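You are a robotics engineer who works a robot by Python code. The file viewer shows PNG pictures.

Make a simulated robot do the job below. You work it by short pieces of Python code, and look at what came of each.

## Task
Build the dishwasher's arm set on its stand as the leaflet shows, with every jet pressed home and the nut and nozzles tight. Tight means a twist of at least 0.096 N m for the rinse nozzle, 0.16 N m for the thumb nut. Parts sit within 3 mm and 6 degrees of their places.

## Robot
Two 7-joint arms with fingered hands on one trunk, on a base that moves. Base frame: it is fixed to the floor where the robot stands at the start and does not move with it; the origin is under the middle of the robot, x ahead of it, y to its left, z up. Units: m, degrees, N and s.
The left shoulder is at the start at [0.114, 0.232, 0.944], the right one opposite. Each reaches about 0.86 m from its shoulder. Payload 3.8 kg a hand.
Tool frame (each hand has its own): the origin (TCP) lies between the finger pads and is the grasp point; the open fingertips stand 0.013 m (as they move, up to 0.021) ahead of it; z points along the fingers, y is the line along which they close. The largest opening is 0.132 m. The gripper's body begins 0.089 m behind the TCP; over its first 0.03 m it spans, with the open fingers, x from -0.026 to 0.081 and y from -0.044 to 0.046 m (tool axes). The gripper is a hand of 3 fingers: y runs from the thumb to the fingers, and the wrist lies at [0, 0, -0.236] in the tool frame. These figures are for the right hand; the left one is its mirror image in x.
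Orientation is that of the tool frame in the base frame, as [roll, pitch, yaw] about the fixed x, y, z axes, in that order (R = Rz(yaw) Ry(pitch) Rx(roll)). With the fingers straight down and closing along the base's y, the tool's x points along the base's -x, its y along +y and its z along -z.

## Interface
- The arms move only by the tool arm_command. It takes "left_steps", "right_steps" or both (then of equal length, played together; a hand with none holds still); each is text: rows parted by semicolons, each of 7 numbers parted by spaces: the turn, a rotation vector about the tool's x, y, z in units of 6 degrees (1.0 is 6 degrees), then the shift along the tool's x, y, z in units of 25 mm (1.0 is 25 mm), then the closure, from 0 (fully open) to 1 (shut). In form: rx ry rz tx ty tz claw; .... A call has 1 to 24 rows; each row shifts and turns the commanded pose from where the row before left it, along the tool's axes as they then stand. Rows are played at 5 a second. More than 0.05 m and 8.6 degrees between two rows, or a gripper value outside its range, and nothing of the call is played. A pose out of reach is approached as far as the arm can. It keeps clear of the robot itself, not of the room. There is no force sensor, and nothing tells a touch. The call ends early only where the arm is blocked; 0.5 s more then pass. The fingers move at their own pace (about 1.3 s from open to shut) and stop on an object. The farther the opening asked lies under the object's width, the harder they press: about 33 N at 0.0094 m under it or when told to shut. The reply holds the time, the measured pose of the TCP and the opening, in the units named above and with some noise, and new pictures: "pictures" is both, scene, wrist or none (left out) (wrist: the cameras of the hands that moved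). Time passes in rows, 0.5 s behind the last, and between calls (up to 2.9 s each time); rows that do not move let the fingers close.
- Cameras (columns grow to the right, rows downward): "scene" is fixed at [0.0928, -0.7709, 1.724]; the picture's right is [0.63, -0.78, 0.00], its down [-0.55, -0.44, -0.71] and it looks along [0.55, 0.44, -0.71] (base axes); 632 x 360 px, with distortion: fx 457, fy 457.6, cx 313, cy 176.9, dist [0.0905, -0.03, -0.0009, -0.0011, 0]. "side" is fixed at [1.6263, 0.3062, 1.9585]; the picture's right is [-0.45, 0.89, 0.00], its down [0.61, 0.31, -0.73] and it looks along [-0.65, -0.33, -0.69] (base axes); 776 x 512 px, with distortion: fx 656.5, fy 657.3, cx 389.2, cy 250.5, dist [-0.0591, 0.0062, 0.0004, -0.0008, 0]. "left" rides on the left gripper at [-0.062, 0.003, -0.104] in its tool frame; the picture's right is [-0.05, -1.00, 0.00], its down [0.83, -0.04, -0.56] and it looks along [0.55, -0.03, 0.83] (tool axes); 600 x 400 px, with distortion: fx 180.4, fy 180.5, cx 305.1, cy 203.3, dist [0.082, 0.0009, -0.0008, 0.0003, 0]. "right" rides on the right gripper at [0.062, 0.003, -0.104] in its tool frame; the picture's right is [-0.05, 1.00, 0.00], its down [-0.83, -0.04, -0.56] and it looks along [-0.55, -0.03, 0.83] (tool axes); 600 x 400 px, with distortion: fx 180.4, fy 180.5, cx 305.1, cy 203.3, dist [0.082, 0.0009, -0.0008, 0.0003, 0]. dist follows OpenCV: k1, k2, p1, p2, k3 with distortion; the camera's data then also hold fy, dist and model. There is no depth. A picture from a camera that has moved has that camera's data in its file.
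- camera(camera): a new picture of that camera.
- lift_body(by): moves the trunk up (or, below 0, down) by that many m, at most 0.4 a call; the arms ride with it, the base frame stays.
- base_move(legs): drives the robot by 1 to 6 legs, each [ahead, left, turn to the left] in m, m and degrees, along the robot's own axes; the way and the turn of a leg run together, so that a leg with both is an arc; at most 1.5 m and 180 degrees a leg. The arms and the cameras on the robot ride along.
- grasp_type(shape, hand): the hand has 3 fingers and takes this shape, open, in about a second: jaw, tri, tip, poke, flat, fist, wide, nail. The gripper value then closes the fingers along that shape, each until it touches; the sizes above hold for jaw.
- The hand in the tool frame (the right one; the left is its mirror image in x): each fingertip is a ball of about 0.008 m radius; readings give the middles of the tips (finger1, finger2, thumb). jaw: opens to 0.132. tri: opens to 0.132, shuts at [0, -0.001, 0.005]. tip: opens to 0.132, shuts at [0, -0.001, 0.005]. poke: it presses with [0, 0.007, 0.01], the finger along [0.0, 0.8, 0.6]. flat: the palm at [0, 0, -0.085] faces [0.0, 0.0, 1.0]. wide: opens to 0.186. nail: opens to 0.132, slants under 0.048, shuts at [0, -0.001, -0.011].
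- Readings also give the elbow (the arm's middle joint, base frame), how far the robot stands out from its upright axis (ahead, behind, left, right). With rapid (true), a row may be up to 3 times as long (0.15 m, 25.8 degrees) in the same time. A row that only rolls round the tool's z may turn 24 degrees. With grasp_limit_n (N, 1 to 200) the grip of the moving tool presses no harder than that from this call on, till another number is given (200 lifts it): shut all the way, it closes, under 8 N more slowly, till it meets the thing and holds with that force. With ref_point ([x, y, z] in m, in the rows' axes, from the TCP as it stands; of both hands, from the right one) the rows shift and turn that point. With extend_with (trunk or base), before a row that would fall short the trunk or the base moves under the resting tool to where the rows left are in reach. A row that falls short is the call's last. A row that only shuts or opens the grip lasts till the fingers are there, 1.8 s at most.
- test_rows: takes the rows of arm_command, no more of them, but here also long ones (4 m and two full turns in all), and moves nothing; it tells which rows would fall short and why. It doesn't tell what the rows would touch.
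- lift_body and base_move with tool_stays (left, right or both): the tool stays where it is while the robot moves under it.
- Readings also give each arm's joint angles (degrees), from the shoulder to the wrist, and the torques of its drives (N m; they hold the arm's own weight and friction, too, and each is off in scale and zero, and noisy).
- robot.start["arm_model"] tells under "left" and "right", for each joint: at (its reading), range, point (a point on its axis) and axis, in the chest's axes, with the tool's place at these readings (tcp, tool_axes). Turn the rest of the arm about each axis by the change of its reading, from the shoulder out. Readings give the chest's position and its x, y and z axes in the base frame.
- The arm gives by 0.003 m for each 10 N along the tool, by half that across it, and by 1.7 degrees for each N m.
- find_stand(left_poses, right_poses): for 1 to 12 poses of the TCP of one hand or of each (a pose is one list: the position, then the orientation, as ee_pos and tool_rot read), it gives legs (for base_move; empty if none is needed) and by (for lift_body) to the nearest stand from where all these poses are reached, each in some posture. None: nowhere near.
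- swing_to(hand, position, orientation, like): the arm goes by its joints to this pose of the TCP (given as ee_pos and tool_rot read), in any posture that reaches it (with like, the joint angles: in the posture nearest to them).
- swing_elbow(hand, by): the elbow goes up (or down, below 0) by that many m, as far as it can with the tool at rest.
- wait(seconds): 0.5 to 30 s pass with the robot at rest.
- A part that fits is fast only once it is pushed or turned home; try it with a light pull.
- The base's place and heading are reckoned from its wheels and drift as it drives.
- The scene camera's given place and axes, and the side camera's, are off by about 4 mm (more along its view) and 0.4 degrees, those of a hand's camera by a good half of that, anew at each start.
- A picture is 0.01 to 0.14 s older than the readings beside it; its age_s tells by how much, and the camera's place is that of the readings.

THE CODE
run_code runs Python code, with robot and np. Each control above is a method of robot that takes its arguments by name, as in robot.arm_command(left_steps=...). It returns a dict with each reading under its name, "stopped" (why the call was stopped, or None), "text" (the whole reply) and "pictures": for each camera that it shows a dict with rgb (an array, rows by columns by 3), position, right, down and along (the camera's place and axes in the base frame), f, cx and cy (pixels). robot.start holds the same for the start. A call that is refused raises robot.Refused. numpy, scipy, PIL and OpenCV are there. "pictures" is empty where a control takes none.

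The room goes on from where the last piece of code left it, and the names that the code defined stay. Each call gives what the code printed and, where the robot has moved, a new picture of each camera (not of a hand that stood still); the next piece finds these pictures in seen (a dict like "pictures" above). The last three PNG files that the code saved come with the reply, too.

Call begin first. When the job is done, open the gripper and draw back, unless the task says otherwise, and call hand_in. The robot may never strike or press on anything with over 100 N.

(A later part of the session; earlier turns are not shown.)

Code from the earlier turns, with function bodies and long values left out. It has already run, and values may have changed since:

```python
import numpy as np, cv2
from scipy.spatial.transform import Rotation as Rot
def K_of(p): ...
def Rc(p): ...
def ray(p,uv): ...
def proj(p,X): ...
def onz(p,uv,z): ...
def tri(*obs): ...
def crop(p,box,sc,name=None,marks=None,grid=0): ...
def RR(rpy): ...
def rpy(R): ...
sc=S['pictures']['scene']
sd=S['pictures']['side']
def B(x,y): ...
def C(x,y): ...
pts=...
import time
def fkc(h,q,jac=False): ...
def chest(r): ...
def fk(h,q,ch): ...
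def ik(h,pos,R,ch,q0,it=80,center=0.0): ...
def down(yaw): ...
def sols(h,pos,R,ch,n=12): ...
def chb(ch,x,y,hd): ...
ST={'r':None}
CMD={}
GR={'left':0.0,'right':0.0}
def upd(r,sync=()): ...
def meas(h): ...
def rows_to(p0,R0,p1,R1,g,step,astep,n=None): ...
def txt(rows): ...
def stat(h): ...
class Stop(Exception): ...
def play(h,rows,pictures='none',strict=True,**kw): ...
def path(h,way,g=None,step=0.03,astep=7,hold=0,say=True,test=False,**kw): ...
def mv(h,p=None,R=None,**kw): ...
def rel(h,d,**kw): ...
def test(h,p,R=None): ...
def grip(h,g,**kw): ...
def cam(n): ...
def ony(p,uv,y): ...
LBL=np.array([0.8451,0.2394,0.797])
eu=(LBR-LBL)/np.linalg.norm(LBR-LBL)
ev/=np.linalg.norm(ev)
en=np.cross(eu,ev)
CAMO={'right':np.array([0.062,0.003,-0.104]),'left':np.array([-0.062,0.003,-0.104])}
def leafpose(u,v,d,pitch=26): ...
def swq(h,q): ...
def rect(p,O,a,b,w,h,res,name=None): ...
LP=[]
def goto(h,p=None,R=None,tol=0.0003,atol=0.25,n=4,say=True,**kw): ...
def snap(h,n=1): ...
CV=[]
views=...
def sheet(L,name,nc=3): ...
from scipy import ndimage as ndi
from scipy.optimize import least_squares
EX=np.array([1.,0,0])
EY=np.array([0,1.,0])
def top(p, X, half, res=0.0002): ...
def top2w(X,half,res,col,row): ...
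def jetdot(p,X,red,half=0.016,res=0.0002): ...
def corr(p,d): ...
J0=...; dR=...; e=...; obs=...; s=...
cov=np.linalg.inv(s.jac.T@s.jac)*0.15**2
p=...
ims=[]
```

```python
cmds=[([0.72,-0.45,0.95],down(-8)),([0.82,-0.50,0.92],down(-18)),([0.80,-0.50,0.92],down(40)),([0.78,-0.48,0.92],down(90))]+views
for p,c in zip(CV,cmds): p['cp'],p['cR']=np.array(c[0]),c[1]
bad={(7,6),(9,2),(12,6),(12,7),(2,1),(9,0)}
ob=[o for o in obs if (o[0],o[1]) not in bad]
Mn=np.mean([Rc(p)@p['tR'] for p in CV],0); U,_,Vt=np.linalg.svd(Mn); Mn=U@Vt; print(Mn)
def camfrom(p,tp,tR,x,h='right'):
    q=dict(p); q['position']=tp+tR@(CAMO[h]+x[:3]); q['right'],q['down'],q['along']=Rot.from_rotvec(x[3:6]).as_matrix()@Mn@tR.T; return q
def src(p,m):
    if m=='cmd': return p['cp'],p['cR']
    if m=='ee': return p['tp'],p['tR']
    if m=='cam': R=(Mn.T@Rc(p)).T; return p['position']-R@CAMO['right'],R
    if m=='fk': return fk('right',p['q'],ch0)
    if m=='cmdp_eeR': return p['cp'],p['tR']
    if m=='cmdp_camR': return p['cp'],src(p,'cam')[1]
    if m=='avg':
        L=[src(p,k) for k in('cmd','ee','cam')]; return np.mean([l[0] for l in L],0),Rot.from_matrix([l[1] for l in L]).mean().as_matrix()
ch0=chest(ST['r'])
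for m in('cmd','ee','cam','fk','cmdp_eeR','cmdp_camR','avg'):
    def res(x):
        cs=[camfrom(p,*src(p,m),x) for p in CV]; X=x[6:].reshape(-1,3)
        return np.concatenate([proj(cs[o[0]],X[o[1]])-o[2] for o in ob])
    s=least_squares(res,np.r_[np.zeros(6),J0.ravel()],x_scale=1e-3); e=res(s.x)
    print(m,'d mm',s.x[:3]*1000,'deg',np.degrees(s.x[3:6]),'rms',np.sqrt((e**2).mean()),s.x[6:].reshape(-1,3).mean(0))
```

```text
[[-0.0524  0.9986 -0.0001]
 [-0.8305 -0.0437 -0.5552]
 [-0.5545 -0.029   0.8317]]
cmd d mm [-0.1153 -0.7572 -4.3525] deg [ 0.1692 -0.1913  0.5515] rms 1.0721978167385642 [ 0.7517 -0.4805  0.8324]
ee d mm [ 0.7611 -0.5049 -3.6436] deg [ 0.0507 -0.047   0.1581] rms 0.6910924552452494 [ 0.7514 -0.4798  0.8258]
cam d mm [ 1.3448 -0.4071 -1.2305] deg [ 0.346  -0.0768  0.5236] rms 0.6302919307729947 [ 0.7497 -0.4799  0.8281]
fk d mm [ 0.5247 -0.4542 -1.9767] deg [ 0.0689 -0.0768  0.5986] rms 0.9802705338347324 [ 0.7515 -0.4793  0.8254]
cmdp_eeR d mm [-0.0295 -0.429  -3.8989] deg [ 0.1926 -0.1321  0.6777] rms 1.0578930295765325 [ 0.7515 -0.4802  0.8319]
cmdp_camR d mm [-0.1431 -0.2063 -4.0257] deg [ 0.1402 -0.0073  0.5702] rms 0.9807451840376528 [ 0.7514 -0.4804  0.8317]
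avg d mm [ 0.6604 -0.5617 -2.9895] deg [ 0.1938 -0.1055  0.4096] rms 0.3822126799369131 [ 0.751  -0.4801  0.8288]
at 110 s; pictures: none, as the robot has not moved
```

```python
xR=s.x[:6].copy(); J0=s.x[6:].reshape(-1,3).copy()
def snap2(h='right',n=1,wait=False):
    if wait: upd(robot.wait(seconds=0.5))
    pc=dict(cam(h))
    if n>1: pc['rgb']=np.round(np.mean([pc['rgb'].astype(float)]+[cam(h)['rgb'].astype(float) for i in range(n-1)],0)).astype(np.uint8)
    pc['tp'],pc['tR']=meas(h); pc['h']=h; pc['tips']=np.array(ST['r'][h+'_fingertips']); pc['q']=ST['r'][h+'_joint angles']; pc['cp'],pc['cR']=CMD[h]; pc['tq']=ST['r'][h+'_joint torques']
    return pc
def vis_t(p):
    c=camfrom(p,p['cp'],p['cR'],xR); oo=[(k,jetdot(c,J0[k],k in(0,7))) for k in range(8)]; oo=[(k,o[0]) for k,o in oo if o]
    f=lambda t: np.concatenate([proj(camfrom(p,p['cp']+t,p['cR'],xR),J0[k])-uv for k,uv in oo])
    s_=least_squares(f,np.zeros(3),x_scale=1e-3); return s_.x,np.sqrt((s_.fun**2).mean())
mv('right',[0.78,-0.49,0.89],down(-18))
T1=[]
for d in [(0,0,0),(0,0,0),(1,0,0),(1,0,0),(-1,0,0),(-1,0,0),(0,1,0),(0,1,0),(0,-2,0),(0,0,-1),(0,0,-1),(0,0,2),(0,0,10),(0,0,-10),(0,20,0),(0,-20,0),(20,0,0),(-20,0,0)]:
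    rel('right',np.array(d)*1e-3,say=False); p=snap2(); T1.append(p); t,e=vis_t(p)
    print(d,'vis',(t*1000).round(1),round(e,2),'ee',((p['tp']-p['cp'])*1000).round(1),'cam',((src(p,'cam')[0]-p['cp'])*1000).round(1),'rot ee',np.degrees(Rot.from_matrix(p['tR']@p['cR'].T).as_rotvec()).round(2),'rot cam',np.degrees(Rot.from_matrix(src(p,'cam')[1]@p['cR'].T).as_rotvec()).round(2),ST['r']['chest position'])
```

```text
right t=110.6 p=[ 0.779  -0.4901  0.8857] rpy=[179.9  -0.3 162.1] open=0.1318 q=[93.1, 92.1, -64.2, 85.0, 98.9, -89.3, -55.3] err_mm=[-1.  -0.1 -4.3] errdeg=[0.2 0.3 0.1]
(0, 0, 0) vis [-1.4 -0.8 -1.7] 0.14 ee [-0.9  0.2 -4.3] cam [-1.4 -0.4 -1.4] rot ee [0.16 0.16 0.1 ] rot cam [-0.03  0.2   0.05] [0.2952, -0.0267, 1.0748]
(0, 0, 0) vis [-1.2 -0.7 -1.6] 0.13 ee [-0.9  0.2 -4.1] cam [-1.4 -0.3 -1.1] rot ee [0.16 0.16 0.1 ] rot cam [-0.04  0.16  0.05] [0.2951, -0.0267, 1.0748]
(1, 0, 0) vis [-1.4 -0.2 -1.6] 0.14 ee [-1.5 -0.6 -1. ] cam [-1.9  0.2 -1.3] rot ee [0.16 0.16 0.1 ] rot cam [-0.05  0.19  0.01] [0.2951, -0.0267, 1.0748]
(1, 0, 0) vis [-1.  -0.3 -1.5] 0.13 ee [ 0.7 -0.7 -3.3] cam [-1.  -0.1 -1.1] rot ee [0.16 0.16 0.1 ] rot cam [ 0.    0.15 -0.02] [0.2952, -0.0267, 1.0748]
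(-1, 0, 0) vis [-1.3 -0.3 -1.5] 0.14 ee [-0.8 -0.9 -0.5] cam [-2.2 -0.6 -2.3] rot ee [ 0.1  -0.03  0.  ] rot cam [ 0.05  0.23 -0.02] [0.2951, -0.0267, 1.0748]
(-1, 0, 0) vis [-0.4 -0.1 -0.5] 0.13 ee [-0.5 -0.2 -1.4] cam [-0.2  1.7 -0.4] rot ee [ 0.13  0.06 -0.  ] rot cam [ 0.03  0.21 -0.01] [0.2951, -0.0267, 1.0748]
(0, 1, 0) vis [-1.3  0.1 -0.3] 0.12 ee [-1.6 -0.9  0.3] cam [-1.8  0.3 -1.3] rot ee [ 0.1  -0.03  0.  ] rot cam [ 0.02  0.16 -0.01] [0.2951, -0.0267, 1.0748]
(0, 1, 0) vis [-0.8 -0.6 -1.1] 0.18 ee [-0.9 -0.2 -2. ] cam [-2.  -0.1 -1.9] rot ee [ 0.13  0.06 -0.  ] rot cam [ 0.01  0.21 -0.02] [0.2952, -0.0267, 1.0748]
(0, -2, 0) vis [-0.7 -0.3 -0.8] 0.22 ee [ 0.5 -0.6 -1.9] cam [-0.7  0.3 -1.4] rot ee [ 0.03  0.1  -0.1 ] rot cam [ 0.09  0.07 -0.06] [0.2951, -0.0267, 1.0748]
(0, 0, -1) vis [-0.4 -0.2 -0.6] 0.14 ee [ 0.1 -0.2 -1. ] cam [-1.   0.5 -0.4] rot ee [-0.03  0.22  0.1 ] rot cam [-0.05  0.15  0.  ] [0.2951, -0.0267, 1.0748]
(0, 0, -1) vis [-0.4 -0.3 -0.8] 0.13 ee [ 0.5 -0.5 -0.8] cam [-0.7  0.8 -1.5] rot ee [-0.03  0.22  0.1 ] rot cam [0.   0.19 0.01] [0.2951, -0.0267, 1.0748]
(0, 0, 2) vis [-0.4 -0.1 -1. ] 0.13 ee [-0.7 -1.4 -2.3] cam [-1.2  1.3 -1.8] rot ee [-0.03  0.22  0.1 ] rot cam [0.06 0.09 0.01] [0.2951, -0.0267, 1.0748]
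(0, 0, 10) vis [-1.  -0.8 -1.4] 0.12 ee [ 0.1 -1.2 -2.9] cam [-1.9  0.6 -1.6] rot ee [-0.06  0.13  0.1 ] rot cam [ 0.1   0.09 -0.  ] [0.2951, -0.0267, 1.0748]
(0, 0, -10) vis [-1.3 -0.8 -1.8] 0.14 ee [ 0.1 -1.  -2.2] cam [-1.7  0.5 -1.5] rot ee [-0.03  0.22  0.1 ] rot cam [0.04 0.08 0.06] [0.2965, -0.0268, 1.0748]
(0, 20, 0) vis [-1.9  0.4 -1.3] 0.19 ee [-1.2  1.1 -2.2] cam [-2.9  1.1 -2.7] rot ee [-0.16  0.16  0.1 ] rot cam [-0.04  0.29  0.14] [0.2955, -0.027, 1.0772]
(0, -20, 0) vis [-2.3  0.4 -1.3] 0.13 ee [-1.5  1.3 -2.4] cam [-3.2  0.2 -1.3] rot ee [0.06 0.19 0.1 ] rot cam [0.17 0.23 0.02] [0.2954, -0.0273, 1.0772]
(20, 0, 0) vis [-1.4  0.5 -1.8] 0.17 ee [-0.4  1.1 -2.7] cam [-2.   0.2 -2.3] rot ee [-0.    0.32  0.1 ] rot cam [ 0.15  0.22 -0.07] [0.2956, -0.0269, 1.0772]
(-20, 0, 0) vis [-1.8 -0.2 -0.9] 0.15 ee [-0.6  0.2 -2.6] cam [-2.   0.5 -1.3] rot ee [-0.16  0.16  0.1 ] rot cam [-0.02 -0.    0.1 ] [0.2953, -0.027, 1.0772]
at 120 s; pictures: scene, right, side
```

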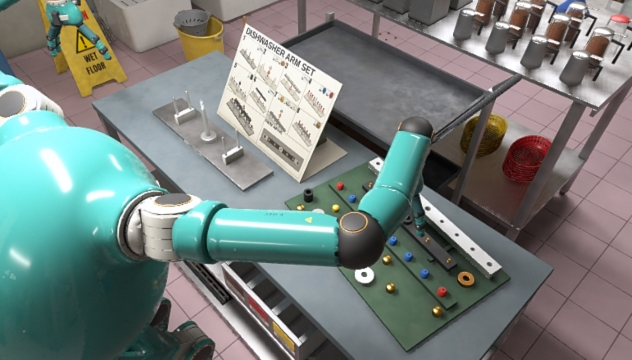

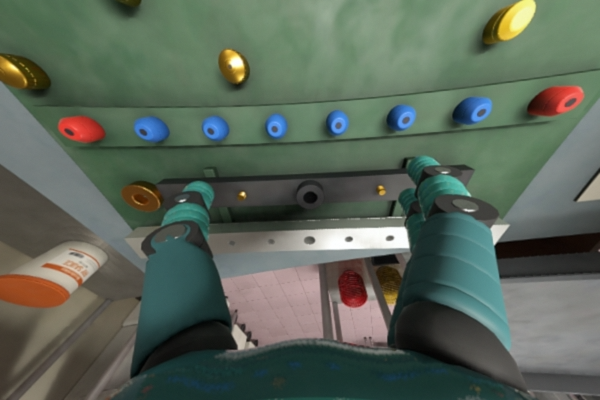

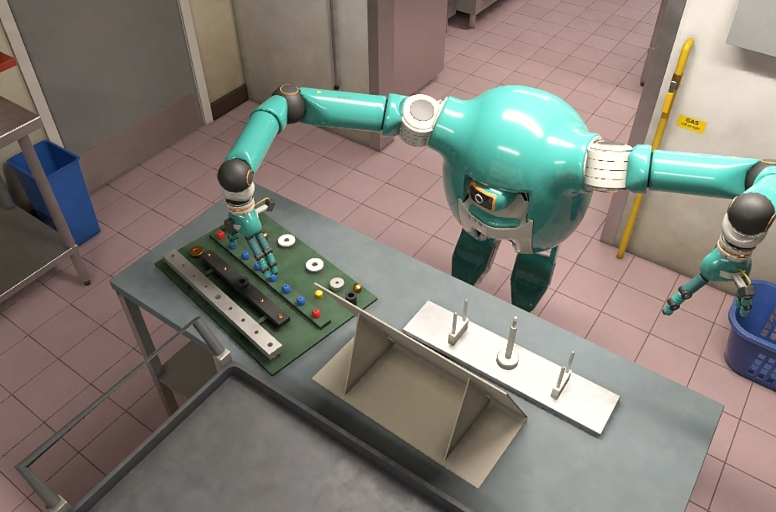

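```python
def best(p):
    L=[src(p,k) for k in('cmd','ee','cam')]; w=np.array([.35,.25,.4])
    return sum(wi*l[0] for wi,l in zip(w,L)),Rot.from_matrix([l[1] for l in L]).mean(weights=[.3,.3,.4]).as_matrix()
def cal(p): 
    c=camfrom(p,*best(p),xR); c['bp'],c['bR']=best(p); return c
def look(p,X,half,px=300,name=None,up=None):
    # undistorted virtual view aimed at X; half = half width in m at X
    X=np.array(X,float); a=X-p['position']; a/=np.linalg.norm(a)
    u=np.array([0,0,1.]) if up is None else np.array(up,float)
    r_=np.cross(a,u); r_/=np.linalg.norm(r_); d=np.cross(a,r_)
    return rect(p,X-half*r_-half*d,r_,d,2*half,2*half,2*half/px*0.99999,name)
MV=[]
for p_,R_ in [([0.74,-0.29,0.875],down(-18)),([0.70,-0.30,0.875],RR([0,-25,0])@down(0)),([0.66,-0.44,0.86],RR([0,-25,0])@down(-18)),([0.68,-0.58,0.86],down(-18)),([0.76,-0.67,0.88],down(-18))]:
    t=robot.test_rows(right_steps=txt(rows_to(*CMD['right'],np.array(p_),R_,0,0.1,20)))['text']
    if 'every row' not in t: print('skip',t); continue
    mv('right',p_,R_); MV.append(snap2(n=2))
off=np.array([-0.004,-0.005,-0.004])
PT={k:tri((sc,a),(sd,b))[0]+off for k,(a,b) in pts.items()}
ims=[look(cal(MV[0]),PT[k],0.028) for k in('spacer','nut','yellow','n1')]+[look(cal(MV[1]),PT[k],0.028) for k in('spacer','nut','yellow','n1')]+[look(cal(MV[2]),PT[k],0.03) for k in('w1','w2','n2')]+[look(cal(MV[2]),J0[3],0.03)]+[look(cal(MV[3]),PT[k],0.028) for k in('n3','n4','bronze')]+[look(cal(MV[4]),PT[k],0.028) for k in('bronze',)]
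sheet(ims,'a.png',4)
```

```text
right t=121.7 p=[ 0.7381 -0.29    0.875 ] rpy=[-179.8   -0.1  162.1] open=0.1318 q=[99.2, 80.4, -66.0, 111.1, 95.8, -89.0, -17.5] err_mm=[-1.9  0.   0. ] errdeg=[-0.2  0.2  0.1]
right t=123.0 p=[ 0.6977 -0.2991  0.8745] rpy=[ 179.7   24.7 -179.9] open=0.1318 q=[90.9, 97.8, -63.8, 141.1, 71.4, -71.1, -17.2] err_mm=[-2.3  0.9 -0.5] errdeg=[0.3 0.3 0.2]
right t=124.5 p=[ 0.6594 -0.4407  0.8572] rpy=[171.7  23.4 159.9] open=0.1318 q=[83.4, 126.4, -75.0, 137.2, 79.8, -43.2, -27.3] err_mm=[-0.6 -0.7 -2.8] errdeg=[ 0.2  0.2 -0.3]
right t=125.9 p=[ 0.6787 -0.5791  0.8559] rpy=[179.8  -0.3 162.2] open=0.1318 q=[82.0, 112.0, -70.3, 94.5, 107.8, -74.6, -68.6] err_mm=[-1.3  0.9 -4.1] errdeg=[0.3 0.2 0.2]
right t=127.3 p=[ 0.7593 -0.6702  0.8783] rpy=[179.8  -0.4 162.1] open=0.1318 q=[94.6, 92.1, -74.8, 50.4, 104.1, -87.8, -90.8] err_mm=[-0.7 -0.2 -1.7] errdeg=[0.3 0.3 0.1]
at 127 s; pictures: scene, right, side, a.png
```

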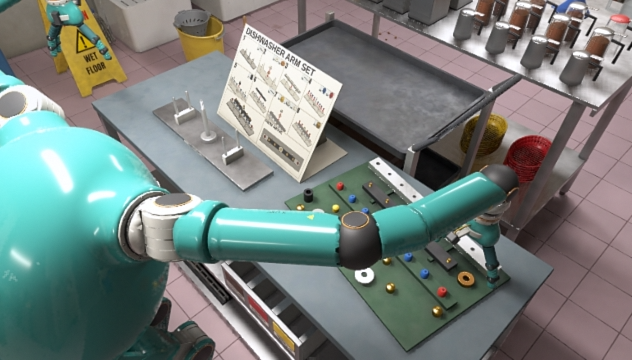

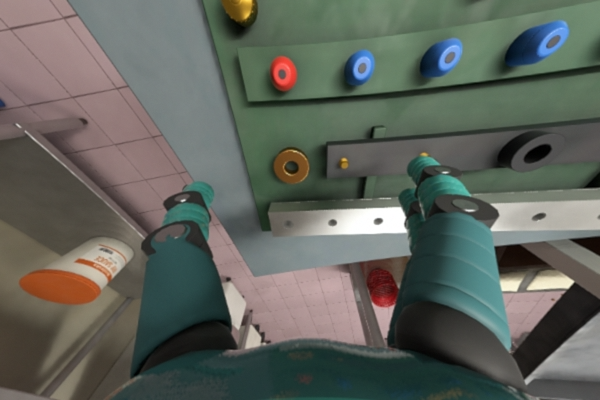

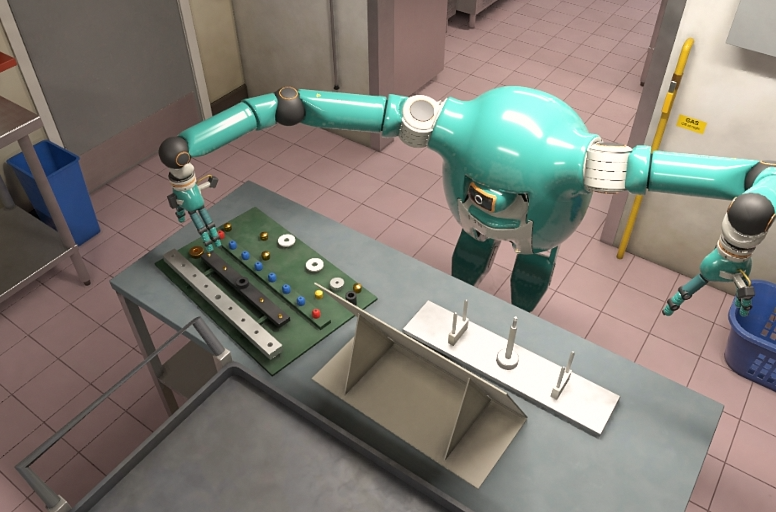

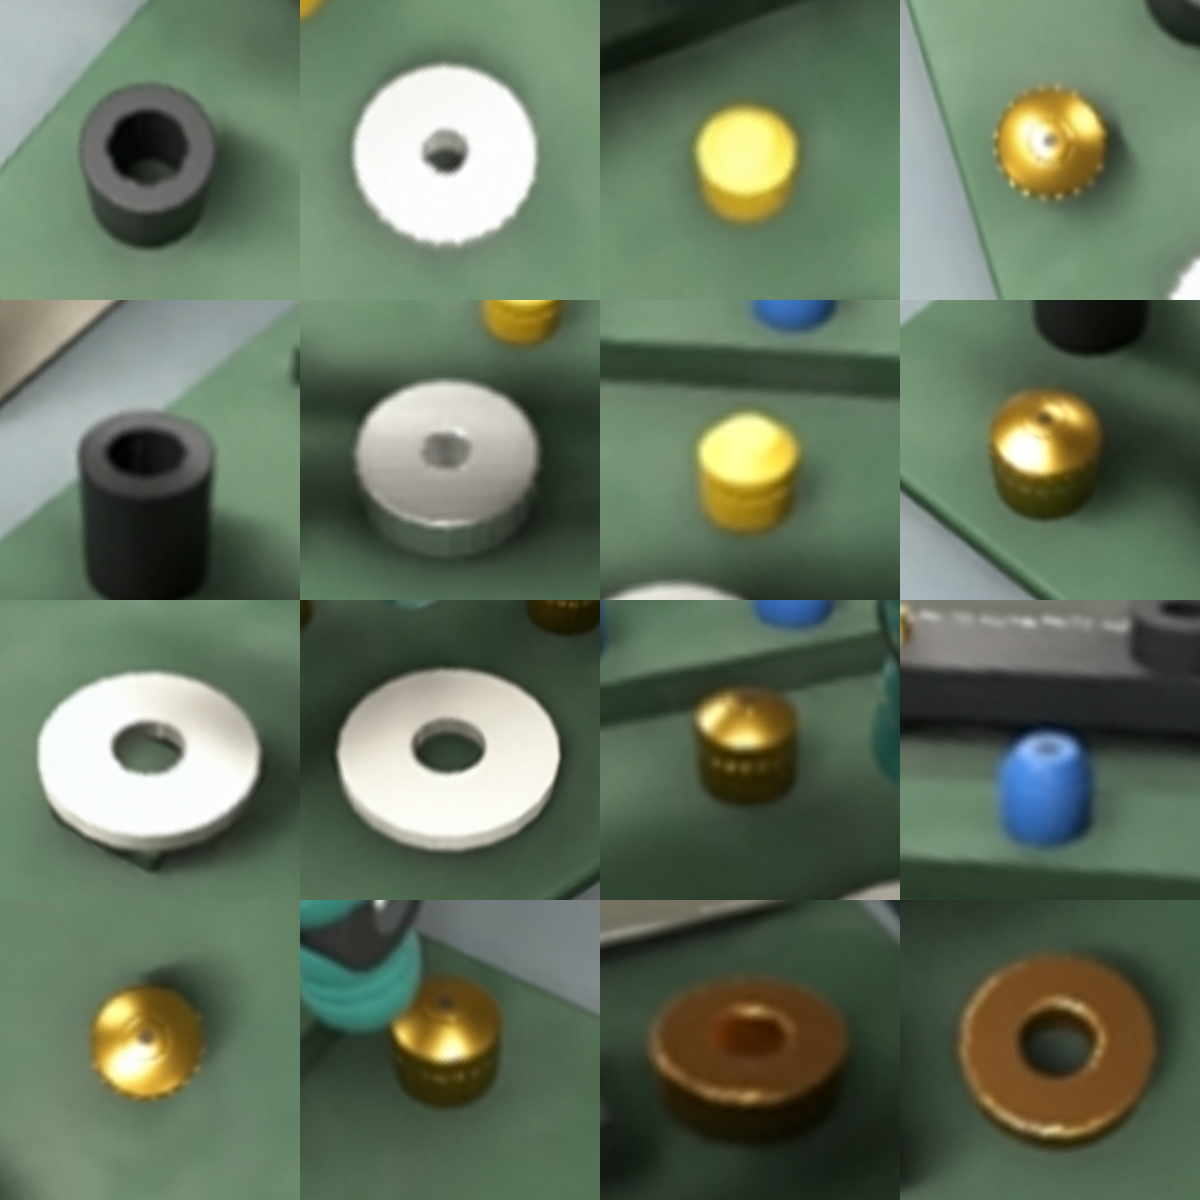

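```python
mv('right',[0.72,-0.55,0.93],down(-18))
ims=[]; FT={}
for shp in('jaw','tri','tip'):
    r=robot.grasp_type(shape=shp,hand='right'); upd(r); GR['right']=0
    FT[shp]=[]
    for g in(0,0.3,0.5,0.6,0.7,0.8,0.9,1.0):
        grip('right',g,say=False); r=ST['r']; FT[shp].append((g,r['right_opening'],r['right_fingertips'])); print(shp,g,r['right_opening'],r['right_fingertips'])
        if g in(0.7,0.9): ims.append(crop(cam('right'),(150,100,450,300),2))
    grip('right',0,say=False)
sheet(ims,'a.png',2)
```

```text
right t=128.7 p=[ 0.717  -0.551   0.9279] rpy=[-180.    0.  162.] open=0.1318 q=[96.2, 105.9, -68.7, 89.5, 104.8, -89.7, -63.5] err_mm=[-3.  -1.  -2.1] errdeg=[-0.  0.  0.]
jaw 0 0.1318 [[0.012, 0.0749, 0.0052], [-0.013, 0.0739, 0.0051], [-0.0004, -0.075, 0.004]]
jaw 0.3 0.0877 [[0.0118, 0.0535, 0.0048], [-0.0118, 0.0527, 0.005], [0.0003, -0.054, 0.0042]]
jaw 0.5 0.0656 [[0.012, 0.0406, 0.0055], [-0.0121, 0.041, 0.005], [-0.0003, -0.0415, 0.004]]
jaw 0.6 0.0512 [[0.0113, 0.0336, 0.0061], [-0.0122, 0.0346, 0.0064], [-0.0001, -0.0352, 0.0039]]
jaw 0.7 0.038 [[0.0116, 0.0267, 0.005], [-0.0116, 0.0267, 0.0051], [0.0002, -0.0279, 0.004]]
jaw 0.8 0.0249 [[0.0122, 0.0189, 0.0036], [-0.0117, 0.0196, 0.0039], [-0.0003, -0.0193, 0.003]]
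jaw 0.9 0.0132 [[0.0121, 0.0136, 0.0052], [-0.0117, 0.0146, 0.0051], [-0.0003, -0.0139, 0.0046]]
jaw 1.0 0.0 [[0.0119, 0.0025, 0.0051], [-0.0119, 0.0038, 0.0043], [0.0003, -0.0006, 0.0021]]
tri 0 0.1321 [[0.0118, 0.0743, 0.0048], [-0.0129, 0.0747, 0.0049], [-0.0003, -0.0756, 0.0036]]
tri 0.3 0.0887 [[0.0125, 0.0538, 0.0049], [-0.0124, 0.0537, 0.005], [-0.0002, -0.0543, 0.0046]]
tri 0.5 0.0642 [[0.0121, 0.0402, 0.0052], [-0.0123, 0.0401, 0.0041], [-0.0001, -0.0406, 0.0036]]
tri 0.6 0.052 [[0.0126, 0.0342, 0.0064], [-0.0121, 0.0343, 0.0058], [0.0, -0.0349, 0.0038]]
tri 0.7 0.0386 [[0.0118, 0.0258, 0.0059], [-0.0122, 0.0259, 0.0059], [0.0002, -0.0275, 0.0031]]
tri 0.8 0.0262 [[0.0125, 0.0203, 0.0045], [-0.0117, 0.0201, 0.0049], [0.0003, -0.0215, 0.0028]]
tri 0.9 0.0113 [[0.0123, 0.0131, 0.0055], [-0.012, 0.013, 0.005], [0.0001, -0.0142, 0.0045]]
tri 1.0 0.0 [[0.0122, 0.0011, 0.0028], [-0.0121, 0.0007, 0.0029], [0.0004, -0.0003, 0.0011]]
tip 0 0.132 [[0.0118, 0.0742, 0.0058], [-0.0112, 0.0738, 0.005], [-0.0002, -0.0765, 0.0041]]
tip 0.3 0.0893 [[0.0123, 0.053, 0.0053], [-0.0122, 0.053, 0.0045], [-0.0001, -0.056, 0.0042]]
tip 0.5 0.0646 [[0.0117, 0.0395, 0.005], [-0.0113, 0.04, 0.005], [-0.0004, -0.042, 0.004]]
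tip 0.6 0.052 [[0.0122, 0.0342, 0.0069], [-0.0119, 0.0346, 0.0059], [-0.0003, -0.0352, 0.0036]]
tip 0.7 0.0362 [[0.012, 0.0238, 0.0037], [-0.0122, 0.0242, 0.0034], [0.0003, -0.023, 0.0026]]
tip 0.8 0.0248 [[0.0122, 0.0198, 0.0051], [-0.0114, 0.0202, 0.0052], [0.0, -0.02, 0.0047]]
tip 0.9 0.012 [[0.0116, 0.012, 0.0039], [-0.0121, 0.0118, 0.0043], [-0.0003, -0.0137, 0.0032]]
tip 1.0 0.0 [[0.0116, 0.0015, 0.003], [-0.0116, 0.0011, 0.003], [0.0002, -0.0003, 0.0012]]
at 161 s; pictures: scene, right, side, a.png
```

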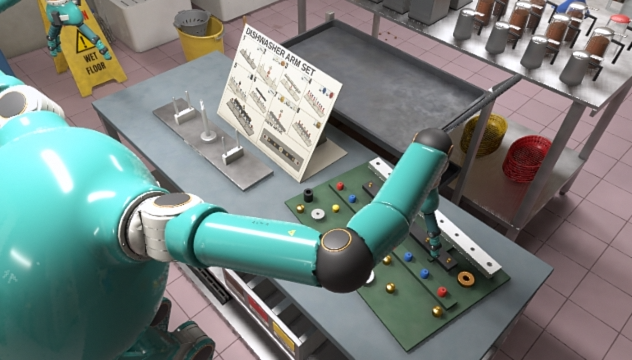

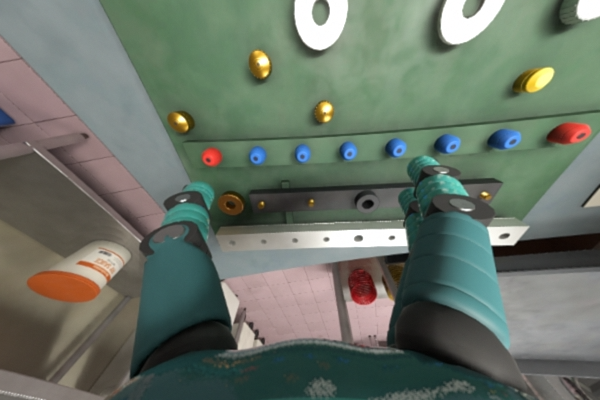

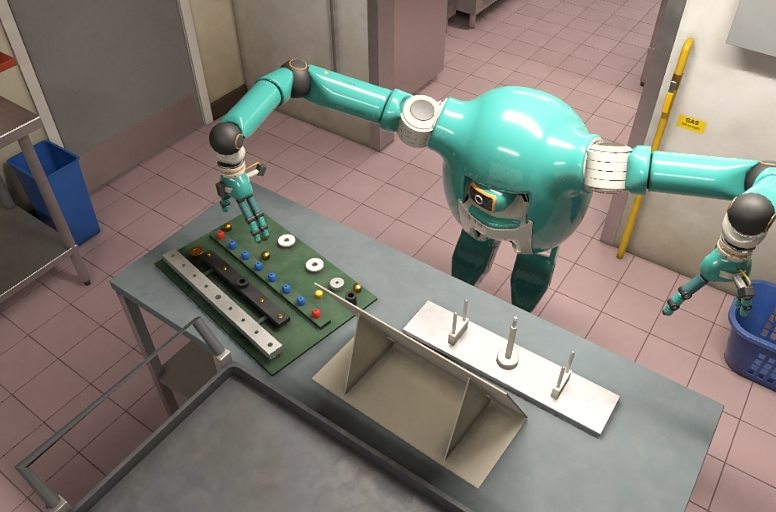

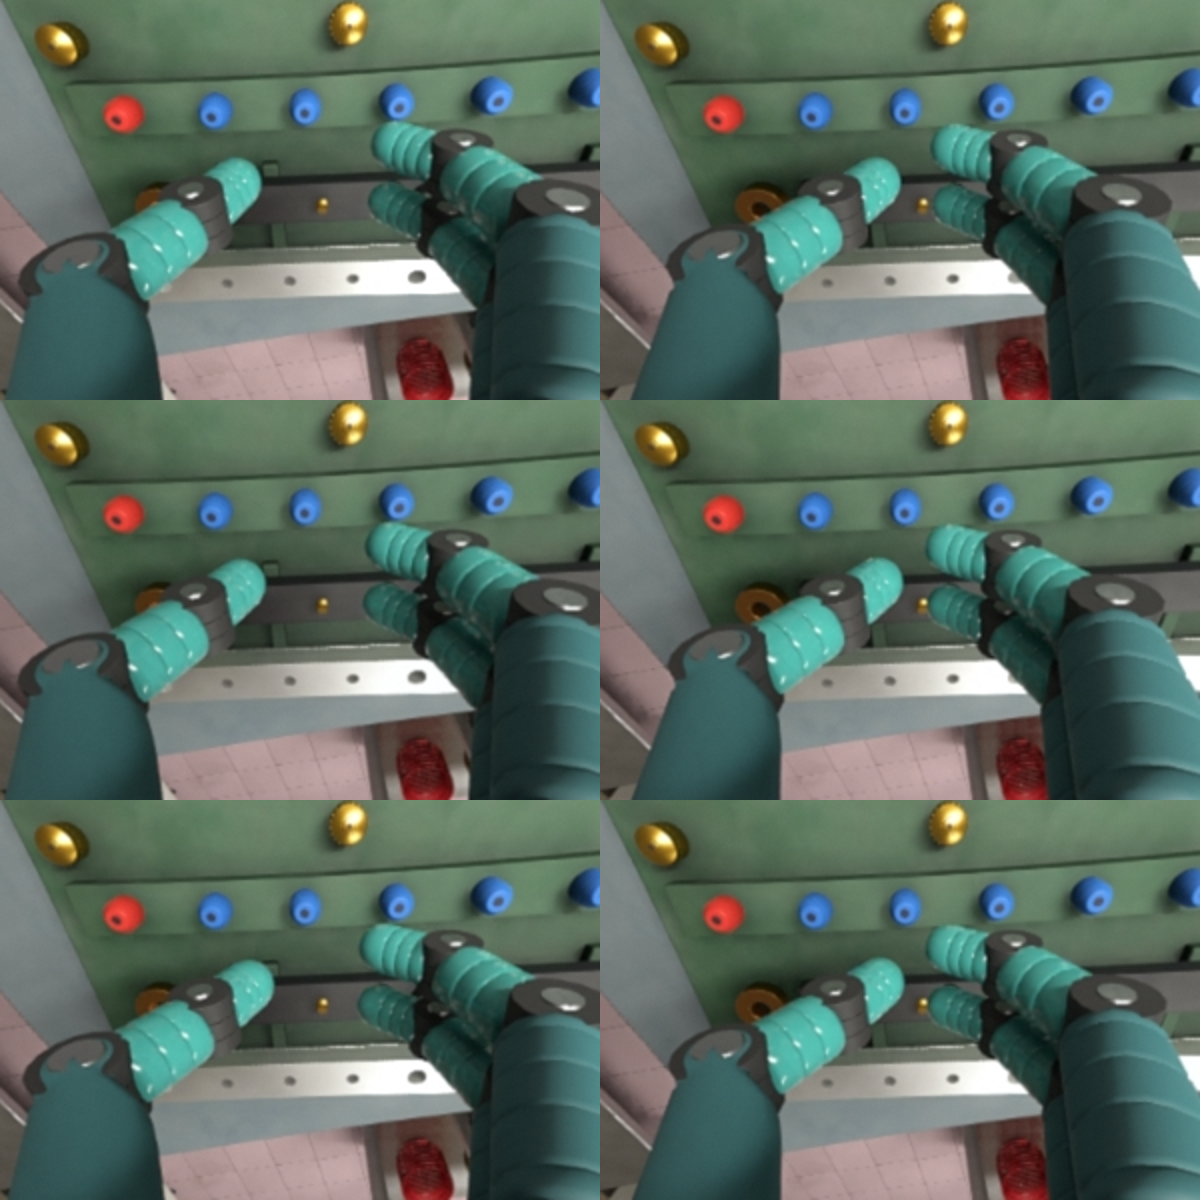

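```python
upd(robot.grasp_type(shape='jaw',hand='right')); GR['right']=0
def safe(h,p,R):
    t=robot.test_rows(**{h+'_steps':txt(rows_to(*CMD[h],np.array(p,float),R,GR[h],0.1,20))})['text']
    if 'every row' not in t: print('NOT in reach',p,t[:300]); return False
    return True
mv('right',[0.66,-0.25,0.98],down(-8))
SV=[]
for p_,R_ in [([0.69,-0.05,0.98],down(-8)),([0.72,0.04,0.985],down(30)),([0.72,0.04,0.985],down(80)),([0.73,0.14,0.99],down(80)),([0.73,0.14,0.99],down(-8)),([0.72,0.14,0.99],down(-55)),([0.72,0.14,0.99],down(-98)),([0.68,0.12,0.99],down(-8)),([0.655,0.14,0.93],RR([0,-20,0])@down(-8)),([0.64,0.04,0.90],RR([0,-20,0])@down(10))]:
    if safe('right',p_,R_): mv('right',p_,R_); SV.append(snap2(n=2))
sheet(SV,'a.png',3)
```

```text
right t=164.6 p=[ 0.6609 -0.2493  0.979 ] rpy=[179.9   0.  171.7] open=0.1318 q=[113.0, 83.9, -59.5, 123.7, 111.3, -99.1, -12.4] err_mm=[ 0.9  0.7 -1. ] errdeg=[ 0.1 -0.  -0.3]
right t=166.4 p=[ 0.6902 -0.0484  0.9786] rpy=[179.9  -0.1 171.7] open=0.1318 q=[122.1, 46.5, -65.3, 104.2, 104.5, -99.8, 5.4] err_mm=[ 0.2  1.6 -1.4] errdeg=[ 0.1  0.1 -0.3]
right t=168.1 p=[0.7205 0.0403 0.9855] rpy=[ 179.8   -0.3 -149.8] open=0.1318 q=[126.0, 29.9, -65.5, 83.3, 100.4, -102.2, -36.9] err_mm=[0.5 0.3 0.5] errdeg=[0.  0.4 0.2]
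right t=170.7 p=[0.7207 0.0402 0.9828] rpy=[ 179.9   -0.1 -100.1] open=0.1318 q=[127.6, 30.6, -67.5, 83.5, 101.8, -100.7, -86.9] err_mm=[ 0.7  0.2 -2.2] errdeg=[-0.1  0.1 -0.1]
right t=172.9 p=[0.7321 0.1397 0.9897] rpy=[ 180.    -0.1 -100.1] open=0.1318 q=[133.3, 11.3, -68.4, 56.1, 99.0, -101.0, -94.4] err_mm=[ 2.1 -0.3 -0.3] errdeg=[-0.1  0.  -0.1]
right t=175.9 p=[0.7321 0.1407 0.9901] rpy=[-179.9   -0.3  171.7] open=0.1318 q=[134.5, 11.6, -71.1, 55.5, 101.6, -99.5, -6.9] err_mm=[2.1 0.7 0.1] errdeg=[-0.1  0.3 -0.3]
right t=177.7 p=[0.7214 0.1408 0.9908] rpy=[180.   -0.1 125.1] open=0.1318 q=[136.2, 13.2, -73.9, 59.5, 105.1, -97.3, 42.2] err_mm=[1.4 0.8 0.8] errdeg=[0.1 0.1 0.1]
right t=179.5 p=[0.7198 0.1406 0.9895] rpy=[-179.7   -0.2   81.6] open=0.1318 q=[138.7, 14.0, -79.5, 59.6, 110.5, -93.8, 84.5] err_mm=[-0.2  0.6 -0.5] errdeg=[ 0.2  0.3 -0.4]
right t=182.5 p=[0.6805 0.1212 0.9891] rpy=[179.8  -0.3 172.2] open=0.1318 q=[133.7, 18.6, -70.7, 75.1, 104.7, -97.4, 5.3] err_mm=[ 0.5  1.2 -0.9] errdeg=[0.2 0.3 0.2]
right t=183.6 p=[0.6557 0.1394 0.9306] rpy=[176.8  19.4 171.5] open=0.1318 q=[135.0, 15.5, -78.8, 93.9, 87.0, -89.4, 25.8] err_mm=[ 0.7 -0.6  0.6] errdeg=[0.3 0.4 0.1]
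right t=184.9 p=[0.6406 0.0402 0.8997] rpy=[-176.5   19.4 -169.6] open=0.1318 q=[131.0, 30.5, -81.6, 117.6, 84.3, -87.7, 16.4] err_mm=[ 0.6  0.2 -0.3] errdeg=[ 0.1  0.3 -0.2]
at 185 s; pictures: scene, right, side, a.png
```

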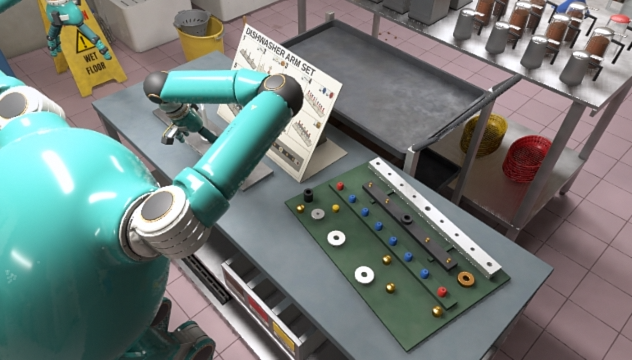

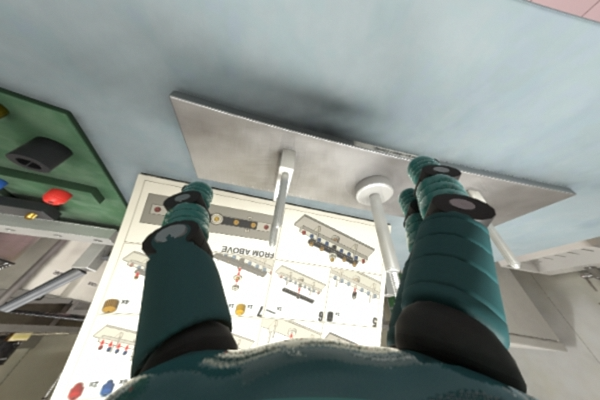

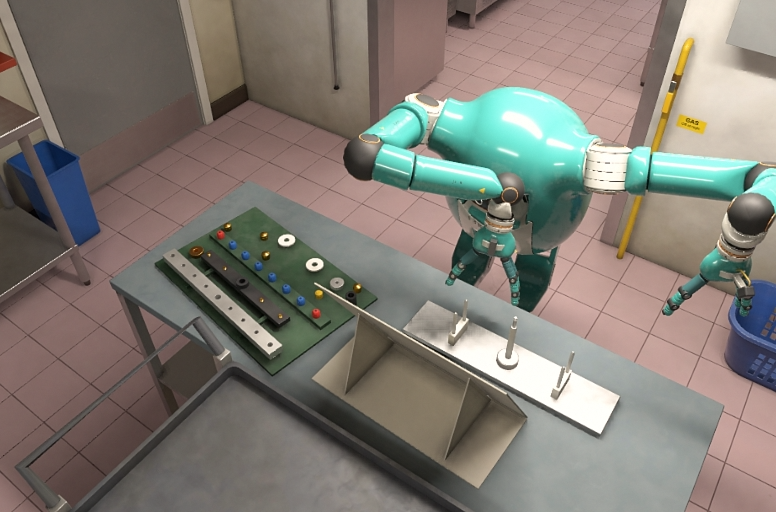

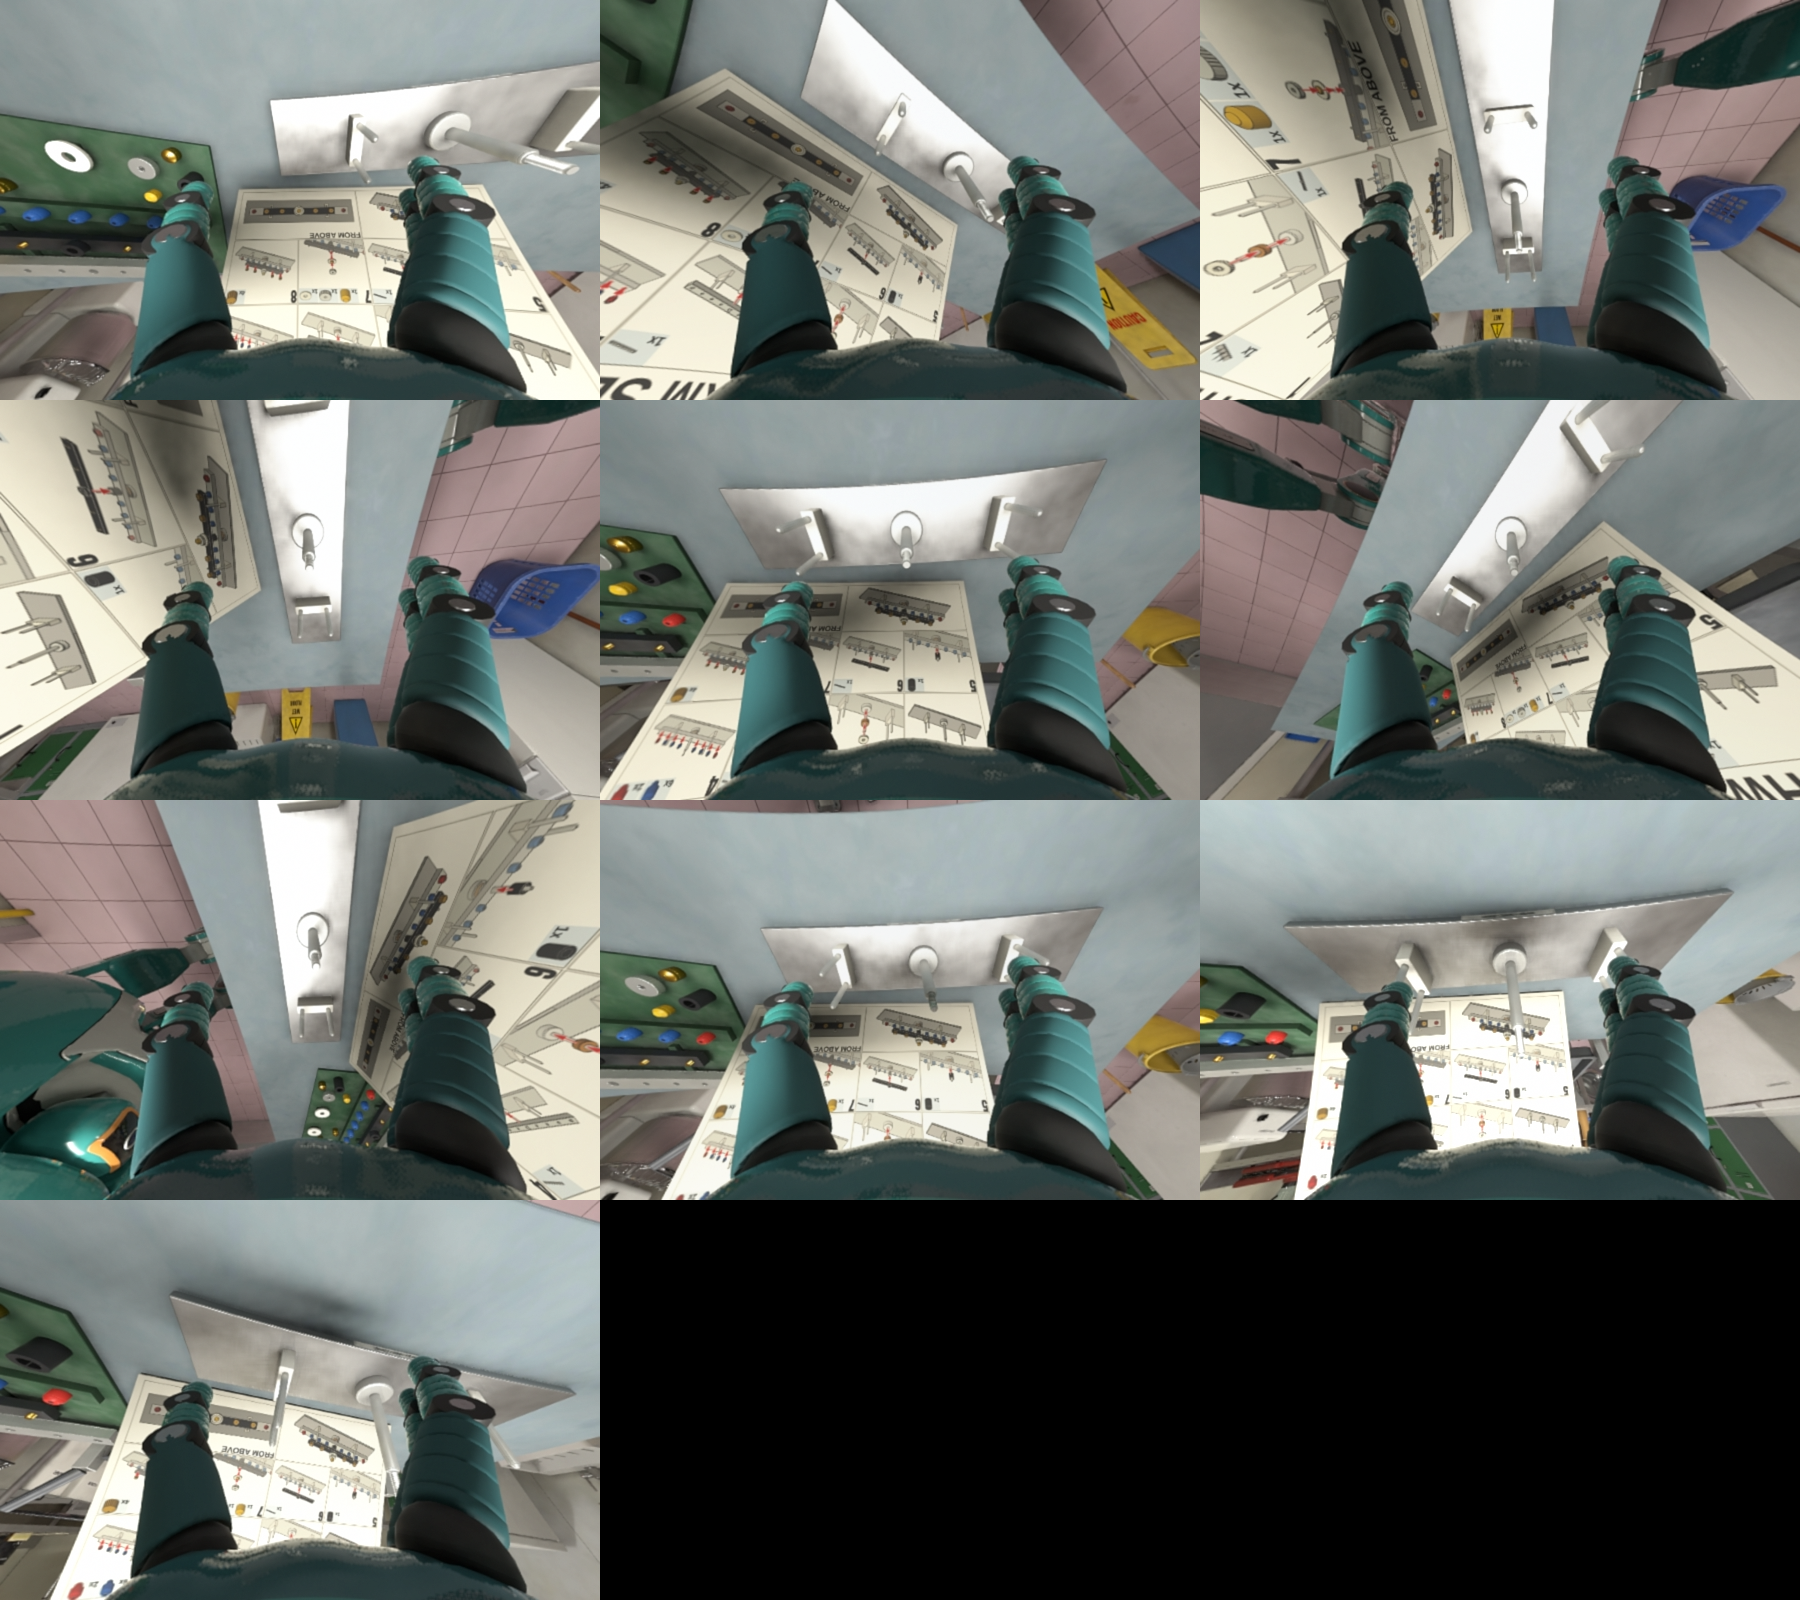

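```python
SC=[cal(p) for p in SV]
X=np.array([0.729,0.136,0.935])
sheet([look(p,X,0.03,300) for p in SC]+[look(SC[8],[0.675,0.143,0.80],0.06,300),look(SC[9],[0.675,0.143,0.80],0.06,300)],'a.png',4)
crop(SV[8],(240,95,380,135),8,'b.png')
```

```text
at 185 s; pictures: a.png, b.png
```

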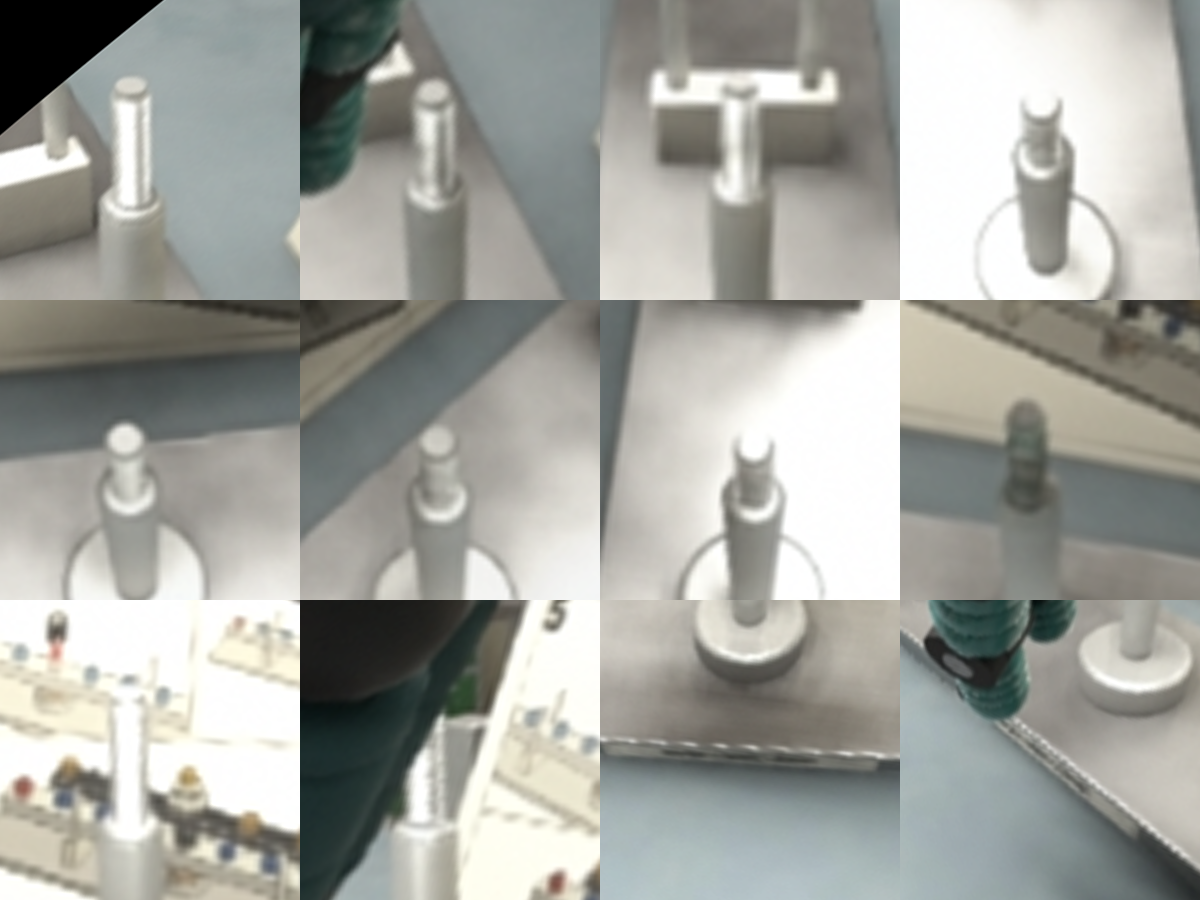

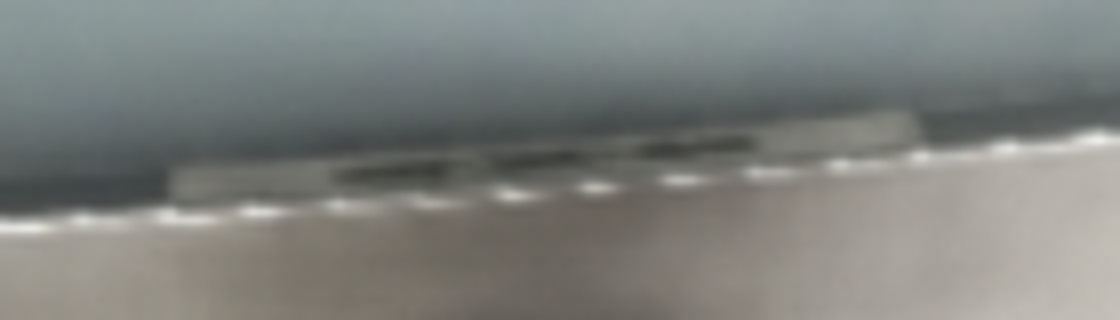

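```python
from scipy.sparse import lil_matrix
def dog(im,s1=1.2,s2=6):
    g=np.log(im.astype(np.float32).mean(2)+15); return cv2.GaussianBlur(g,(0,0),s1)-cv2.GaussianBlur(g,(0,0),s2)
def teal(im):
    im=im.astype(int); return ((im[...,1]-im[...,0]>12)&(im[...,2]-im[...,0]>10)&(im[...,1]>=im[...,2]-12))|(im.max(2)<12)
LRES=0.0005; HP=22
def patch(c,X,half):
    # leaflet-plane patch around X
    n=2*half+1; X=np.array(X); return rect(c,X-(n/2*LRES)*eu+(n/2*LRES)*ev,eu,-ev,n*LRES*1.00001,n*LRES*1.00001,LRES)
def subpix(m):
    i,j=np.unravel_index(m.argmax(),m.shape)
    if not(0<i<m.shape[0]-1 and 0<j<m.shape[1]-1): return None
    g=np.array([(m[i,j+1]-m[i,j-1])/2,(m[i+1,j]-m[i-1,j])/2]); hxy=(m[i+1,j+1]-m[i+1,j-1]-m[i-1,j+1]+m[i-1,j-1])/4
    H=np.array([[m[i,j+1]-2*m[i,j]+m[i,j-1],hxy],[hxy,m[i+1,j]-2*m[i,j]+m[i-1,j]]])
    if np.linalg.eigvalsh(H).max()>-1e-3: return None
    d=-np.linalg.solve(H,g)
    if np.abs(d).max()>1.2: return None
    return j+d[0],i+d[1],m[i,j]
def inview(c,X,m=14):
    cc=(np.array(X)-c['position'])@Rc(c).T
    if cc[2]<0.03 or np.hypot(cc[0],cc[1])/cc[2]>1.9: return False
    uv=proj(c,X); H,W=c['rgb'].shape[:2]; return m<uv[0]<W-m and m<uv[1]<H-m
def lmatch(c,LM,search=12,thr=0.72):
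    out=[]
    for k,l in enumerate(LM):
        X=l['X']
        if not inview(c,X): continue
        v=c['position']-X; dist=np.linalg.norm(v); ca=v@en/dist
        if ca<0.3: continue
        im=patch(c,X,HP+search+6)
        if teal(im)[6+search-4:-6-search+4,6+search-4:-6-search+4].mean()>0.06: continue
        a=dog(im)[6:-6,6:-6]; sg=max(0.01,np.sqrt(max(0,(dist/np.sqrt(ca)/0.18)**2-1))*1.3)
        t=cv2.GaussianBlur(l['T'],(0,0),sg)[6:-6,6:-6]
        sp=subpix(cv2.matchTemplate(a,t,cv2.TM_CCOEFF_NORMED))
        if sp is None or sp[2]<thr: continue
        out.append((k,proj(c,X+(sp[0]-search)*LRES*eu-(sp[1]-search)*LRES*ev)))
    return out
LC=[camfrom(p,*src(p,'cam'),xR) for p in LP]
LBL=LBL+np.array([-0.003,-0.004,-0.003])
def mkLM(refs,pts_):
    LM=[]
    for X in pts_:
        cand=[]
        for c in refs:
            if not inview(c,X,20): continue
            im=patch(c,X,HP+6)
            if teal(im).mean()>0.03 or im.mean()<50: continue
            v=c['position']-X; d=np.linalg.norm(v); cand.append((d/np.sqrt(max(v@en/d,.01))*(1.3 if im.mean()<110 else 1),im))
        if not cand: continue
        im=min(cand,key=lambda a:a[0])[1]; T=dog(im); gx,gy=np.gradient(T[6:-6,6:-6])
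        ev_=np.linalg.eigvalsh([[np.mean(gx*gx),np.mean(gx*gy)],[np.mean(gx*gy),np.mean(gy*gy)]])
        if ev_[0]>6e-5 and ev_[0]/ev_[1]>0.12: LM.append({'X':X,'T':T})
    return LM
grid=[LBL+u*eu+v*ev for u in np.arange(0.02,0.41,0.016) for v in np.arange(0.02,0.29,0.016)]
LM=mkLM(LC+[SC[4],SC[0],SC[8],SC[9]],grid); print(len(LM))
VS=LC+SC
t0=time.time(); OB=[lmatch(c,LM,16) for c in VS]; print([len(o) for o in OB],time.time()-t0)
```

```text
281
[172, 210, 201, 118, 152, 101, 61, 149, 134, 91, 123, 125, 134] 11.83511233329773
at 185 s; pictures: none, as the robot has not moved
```

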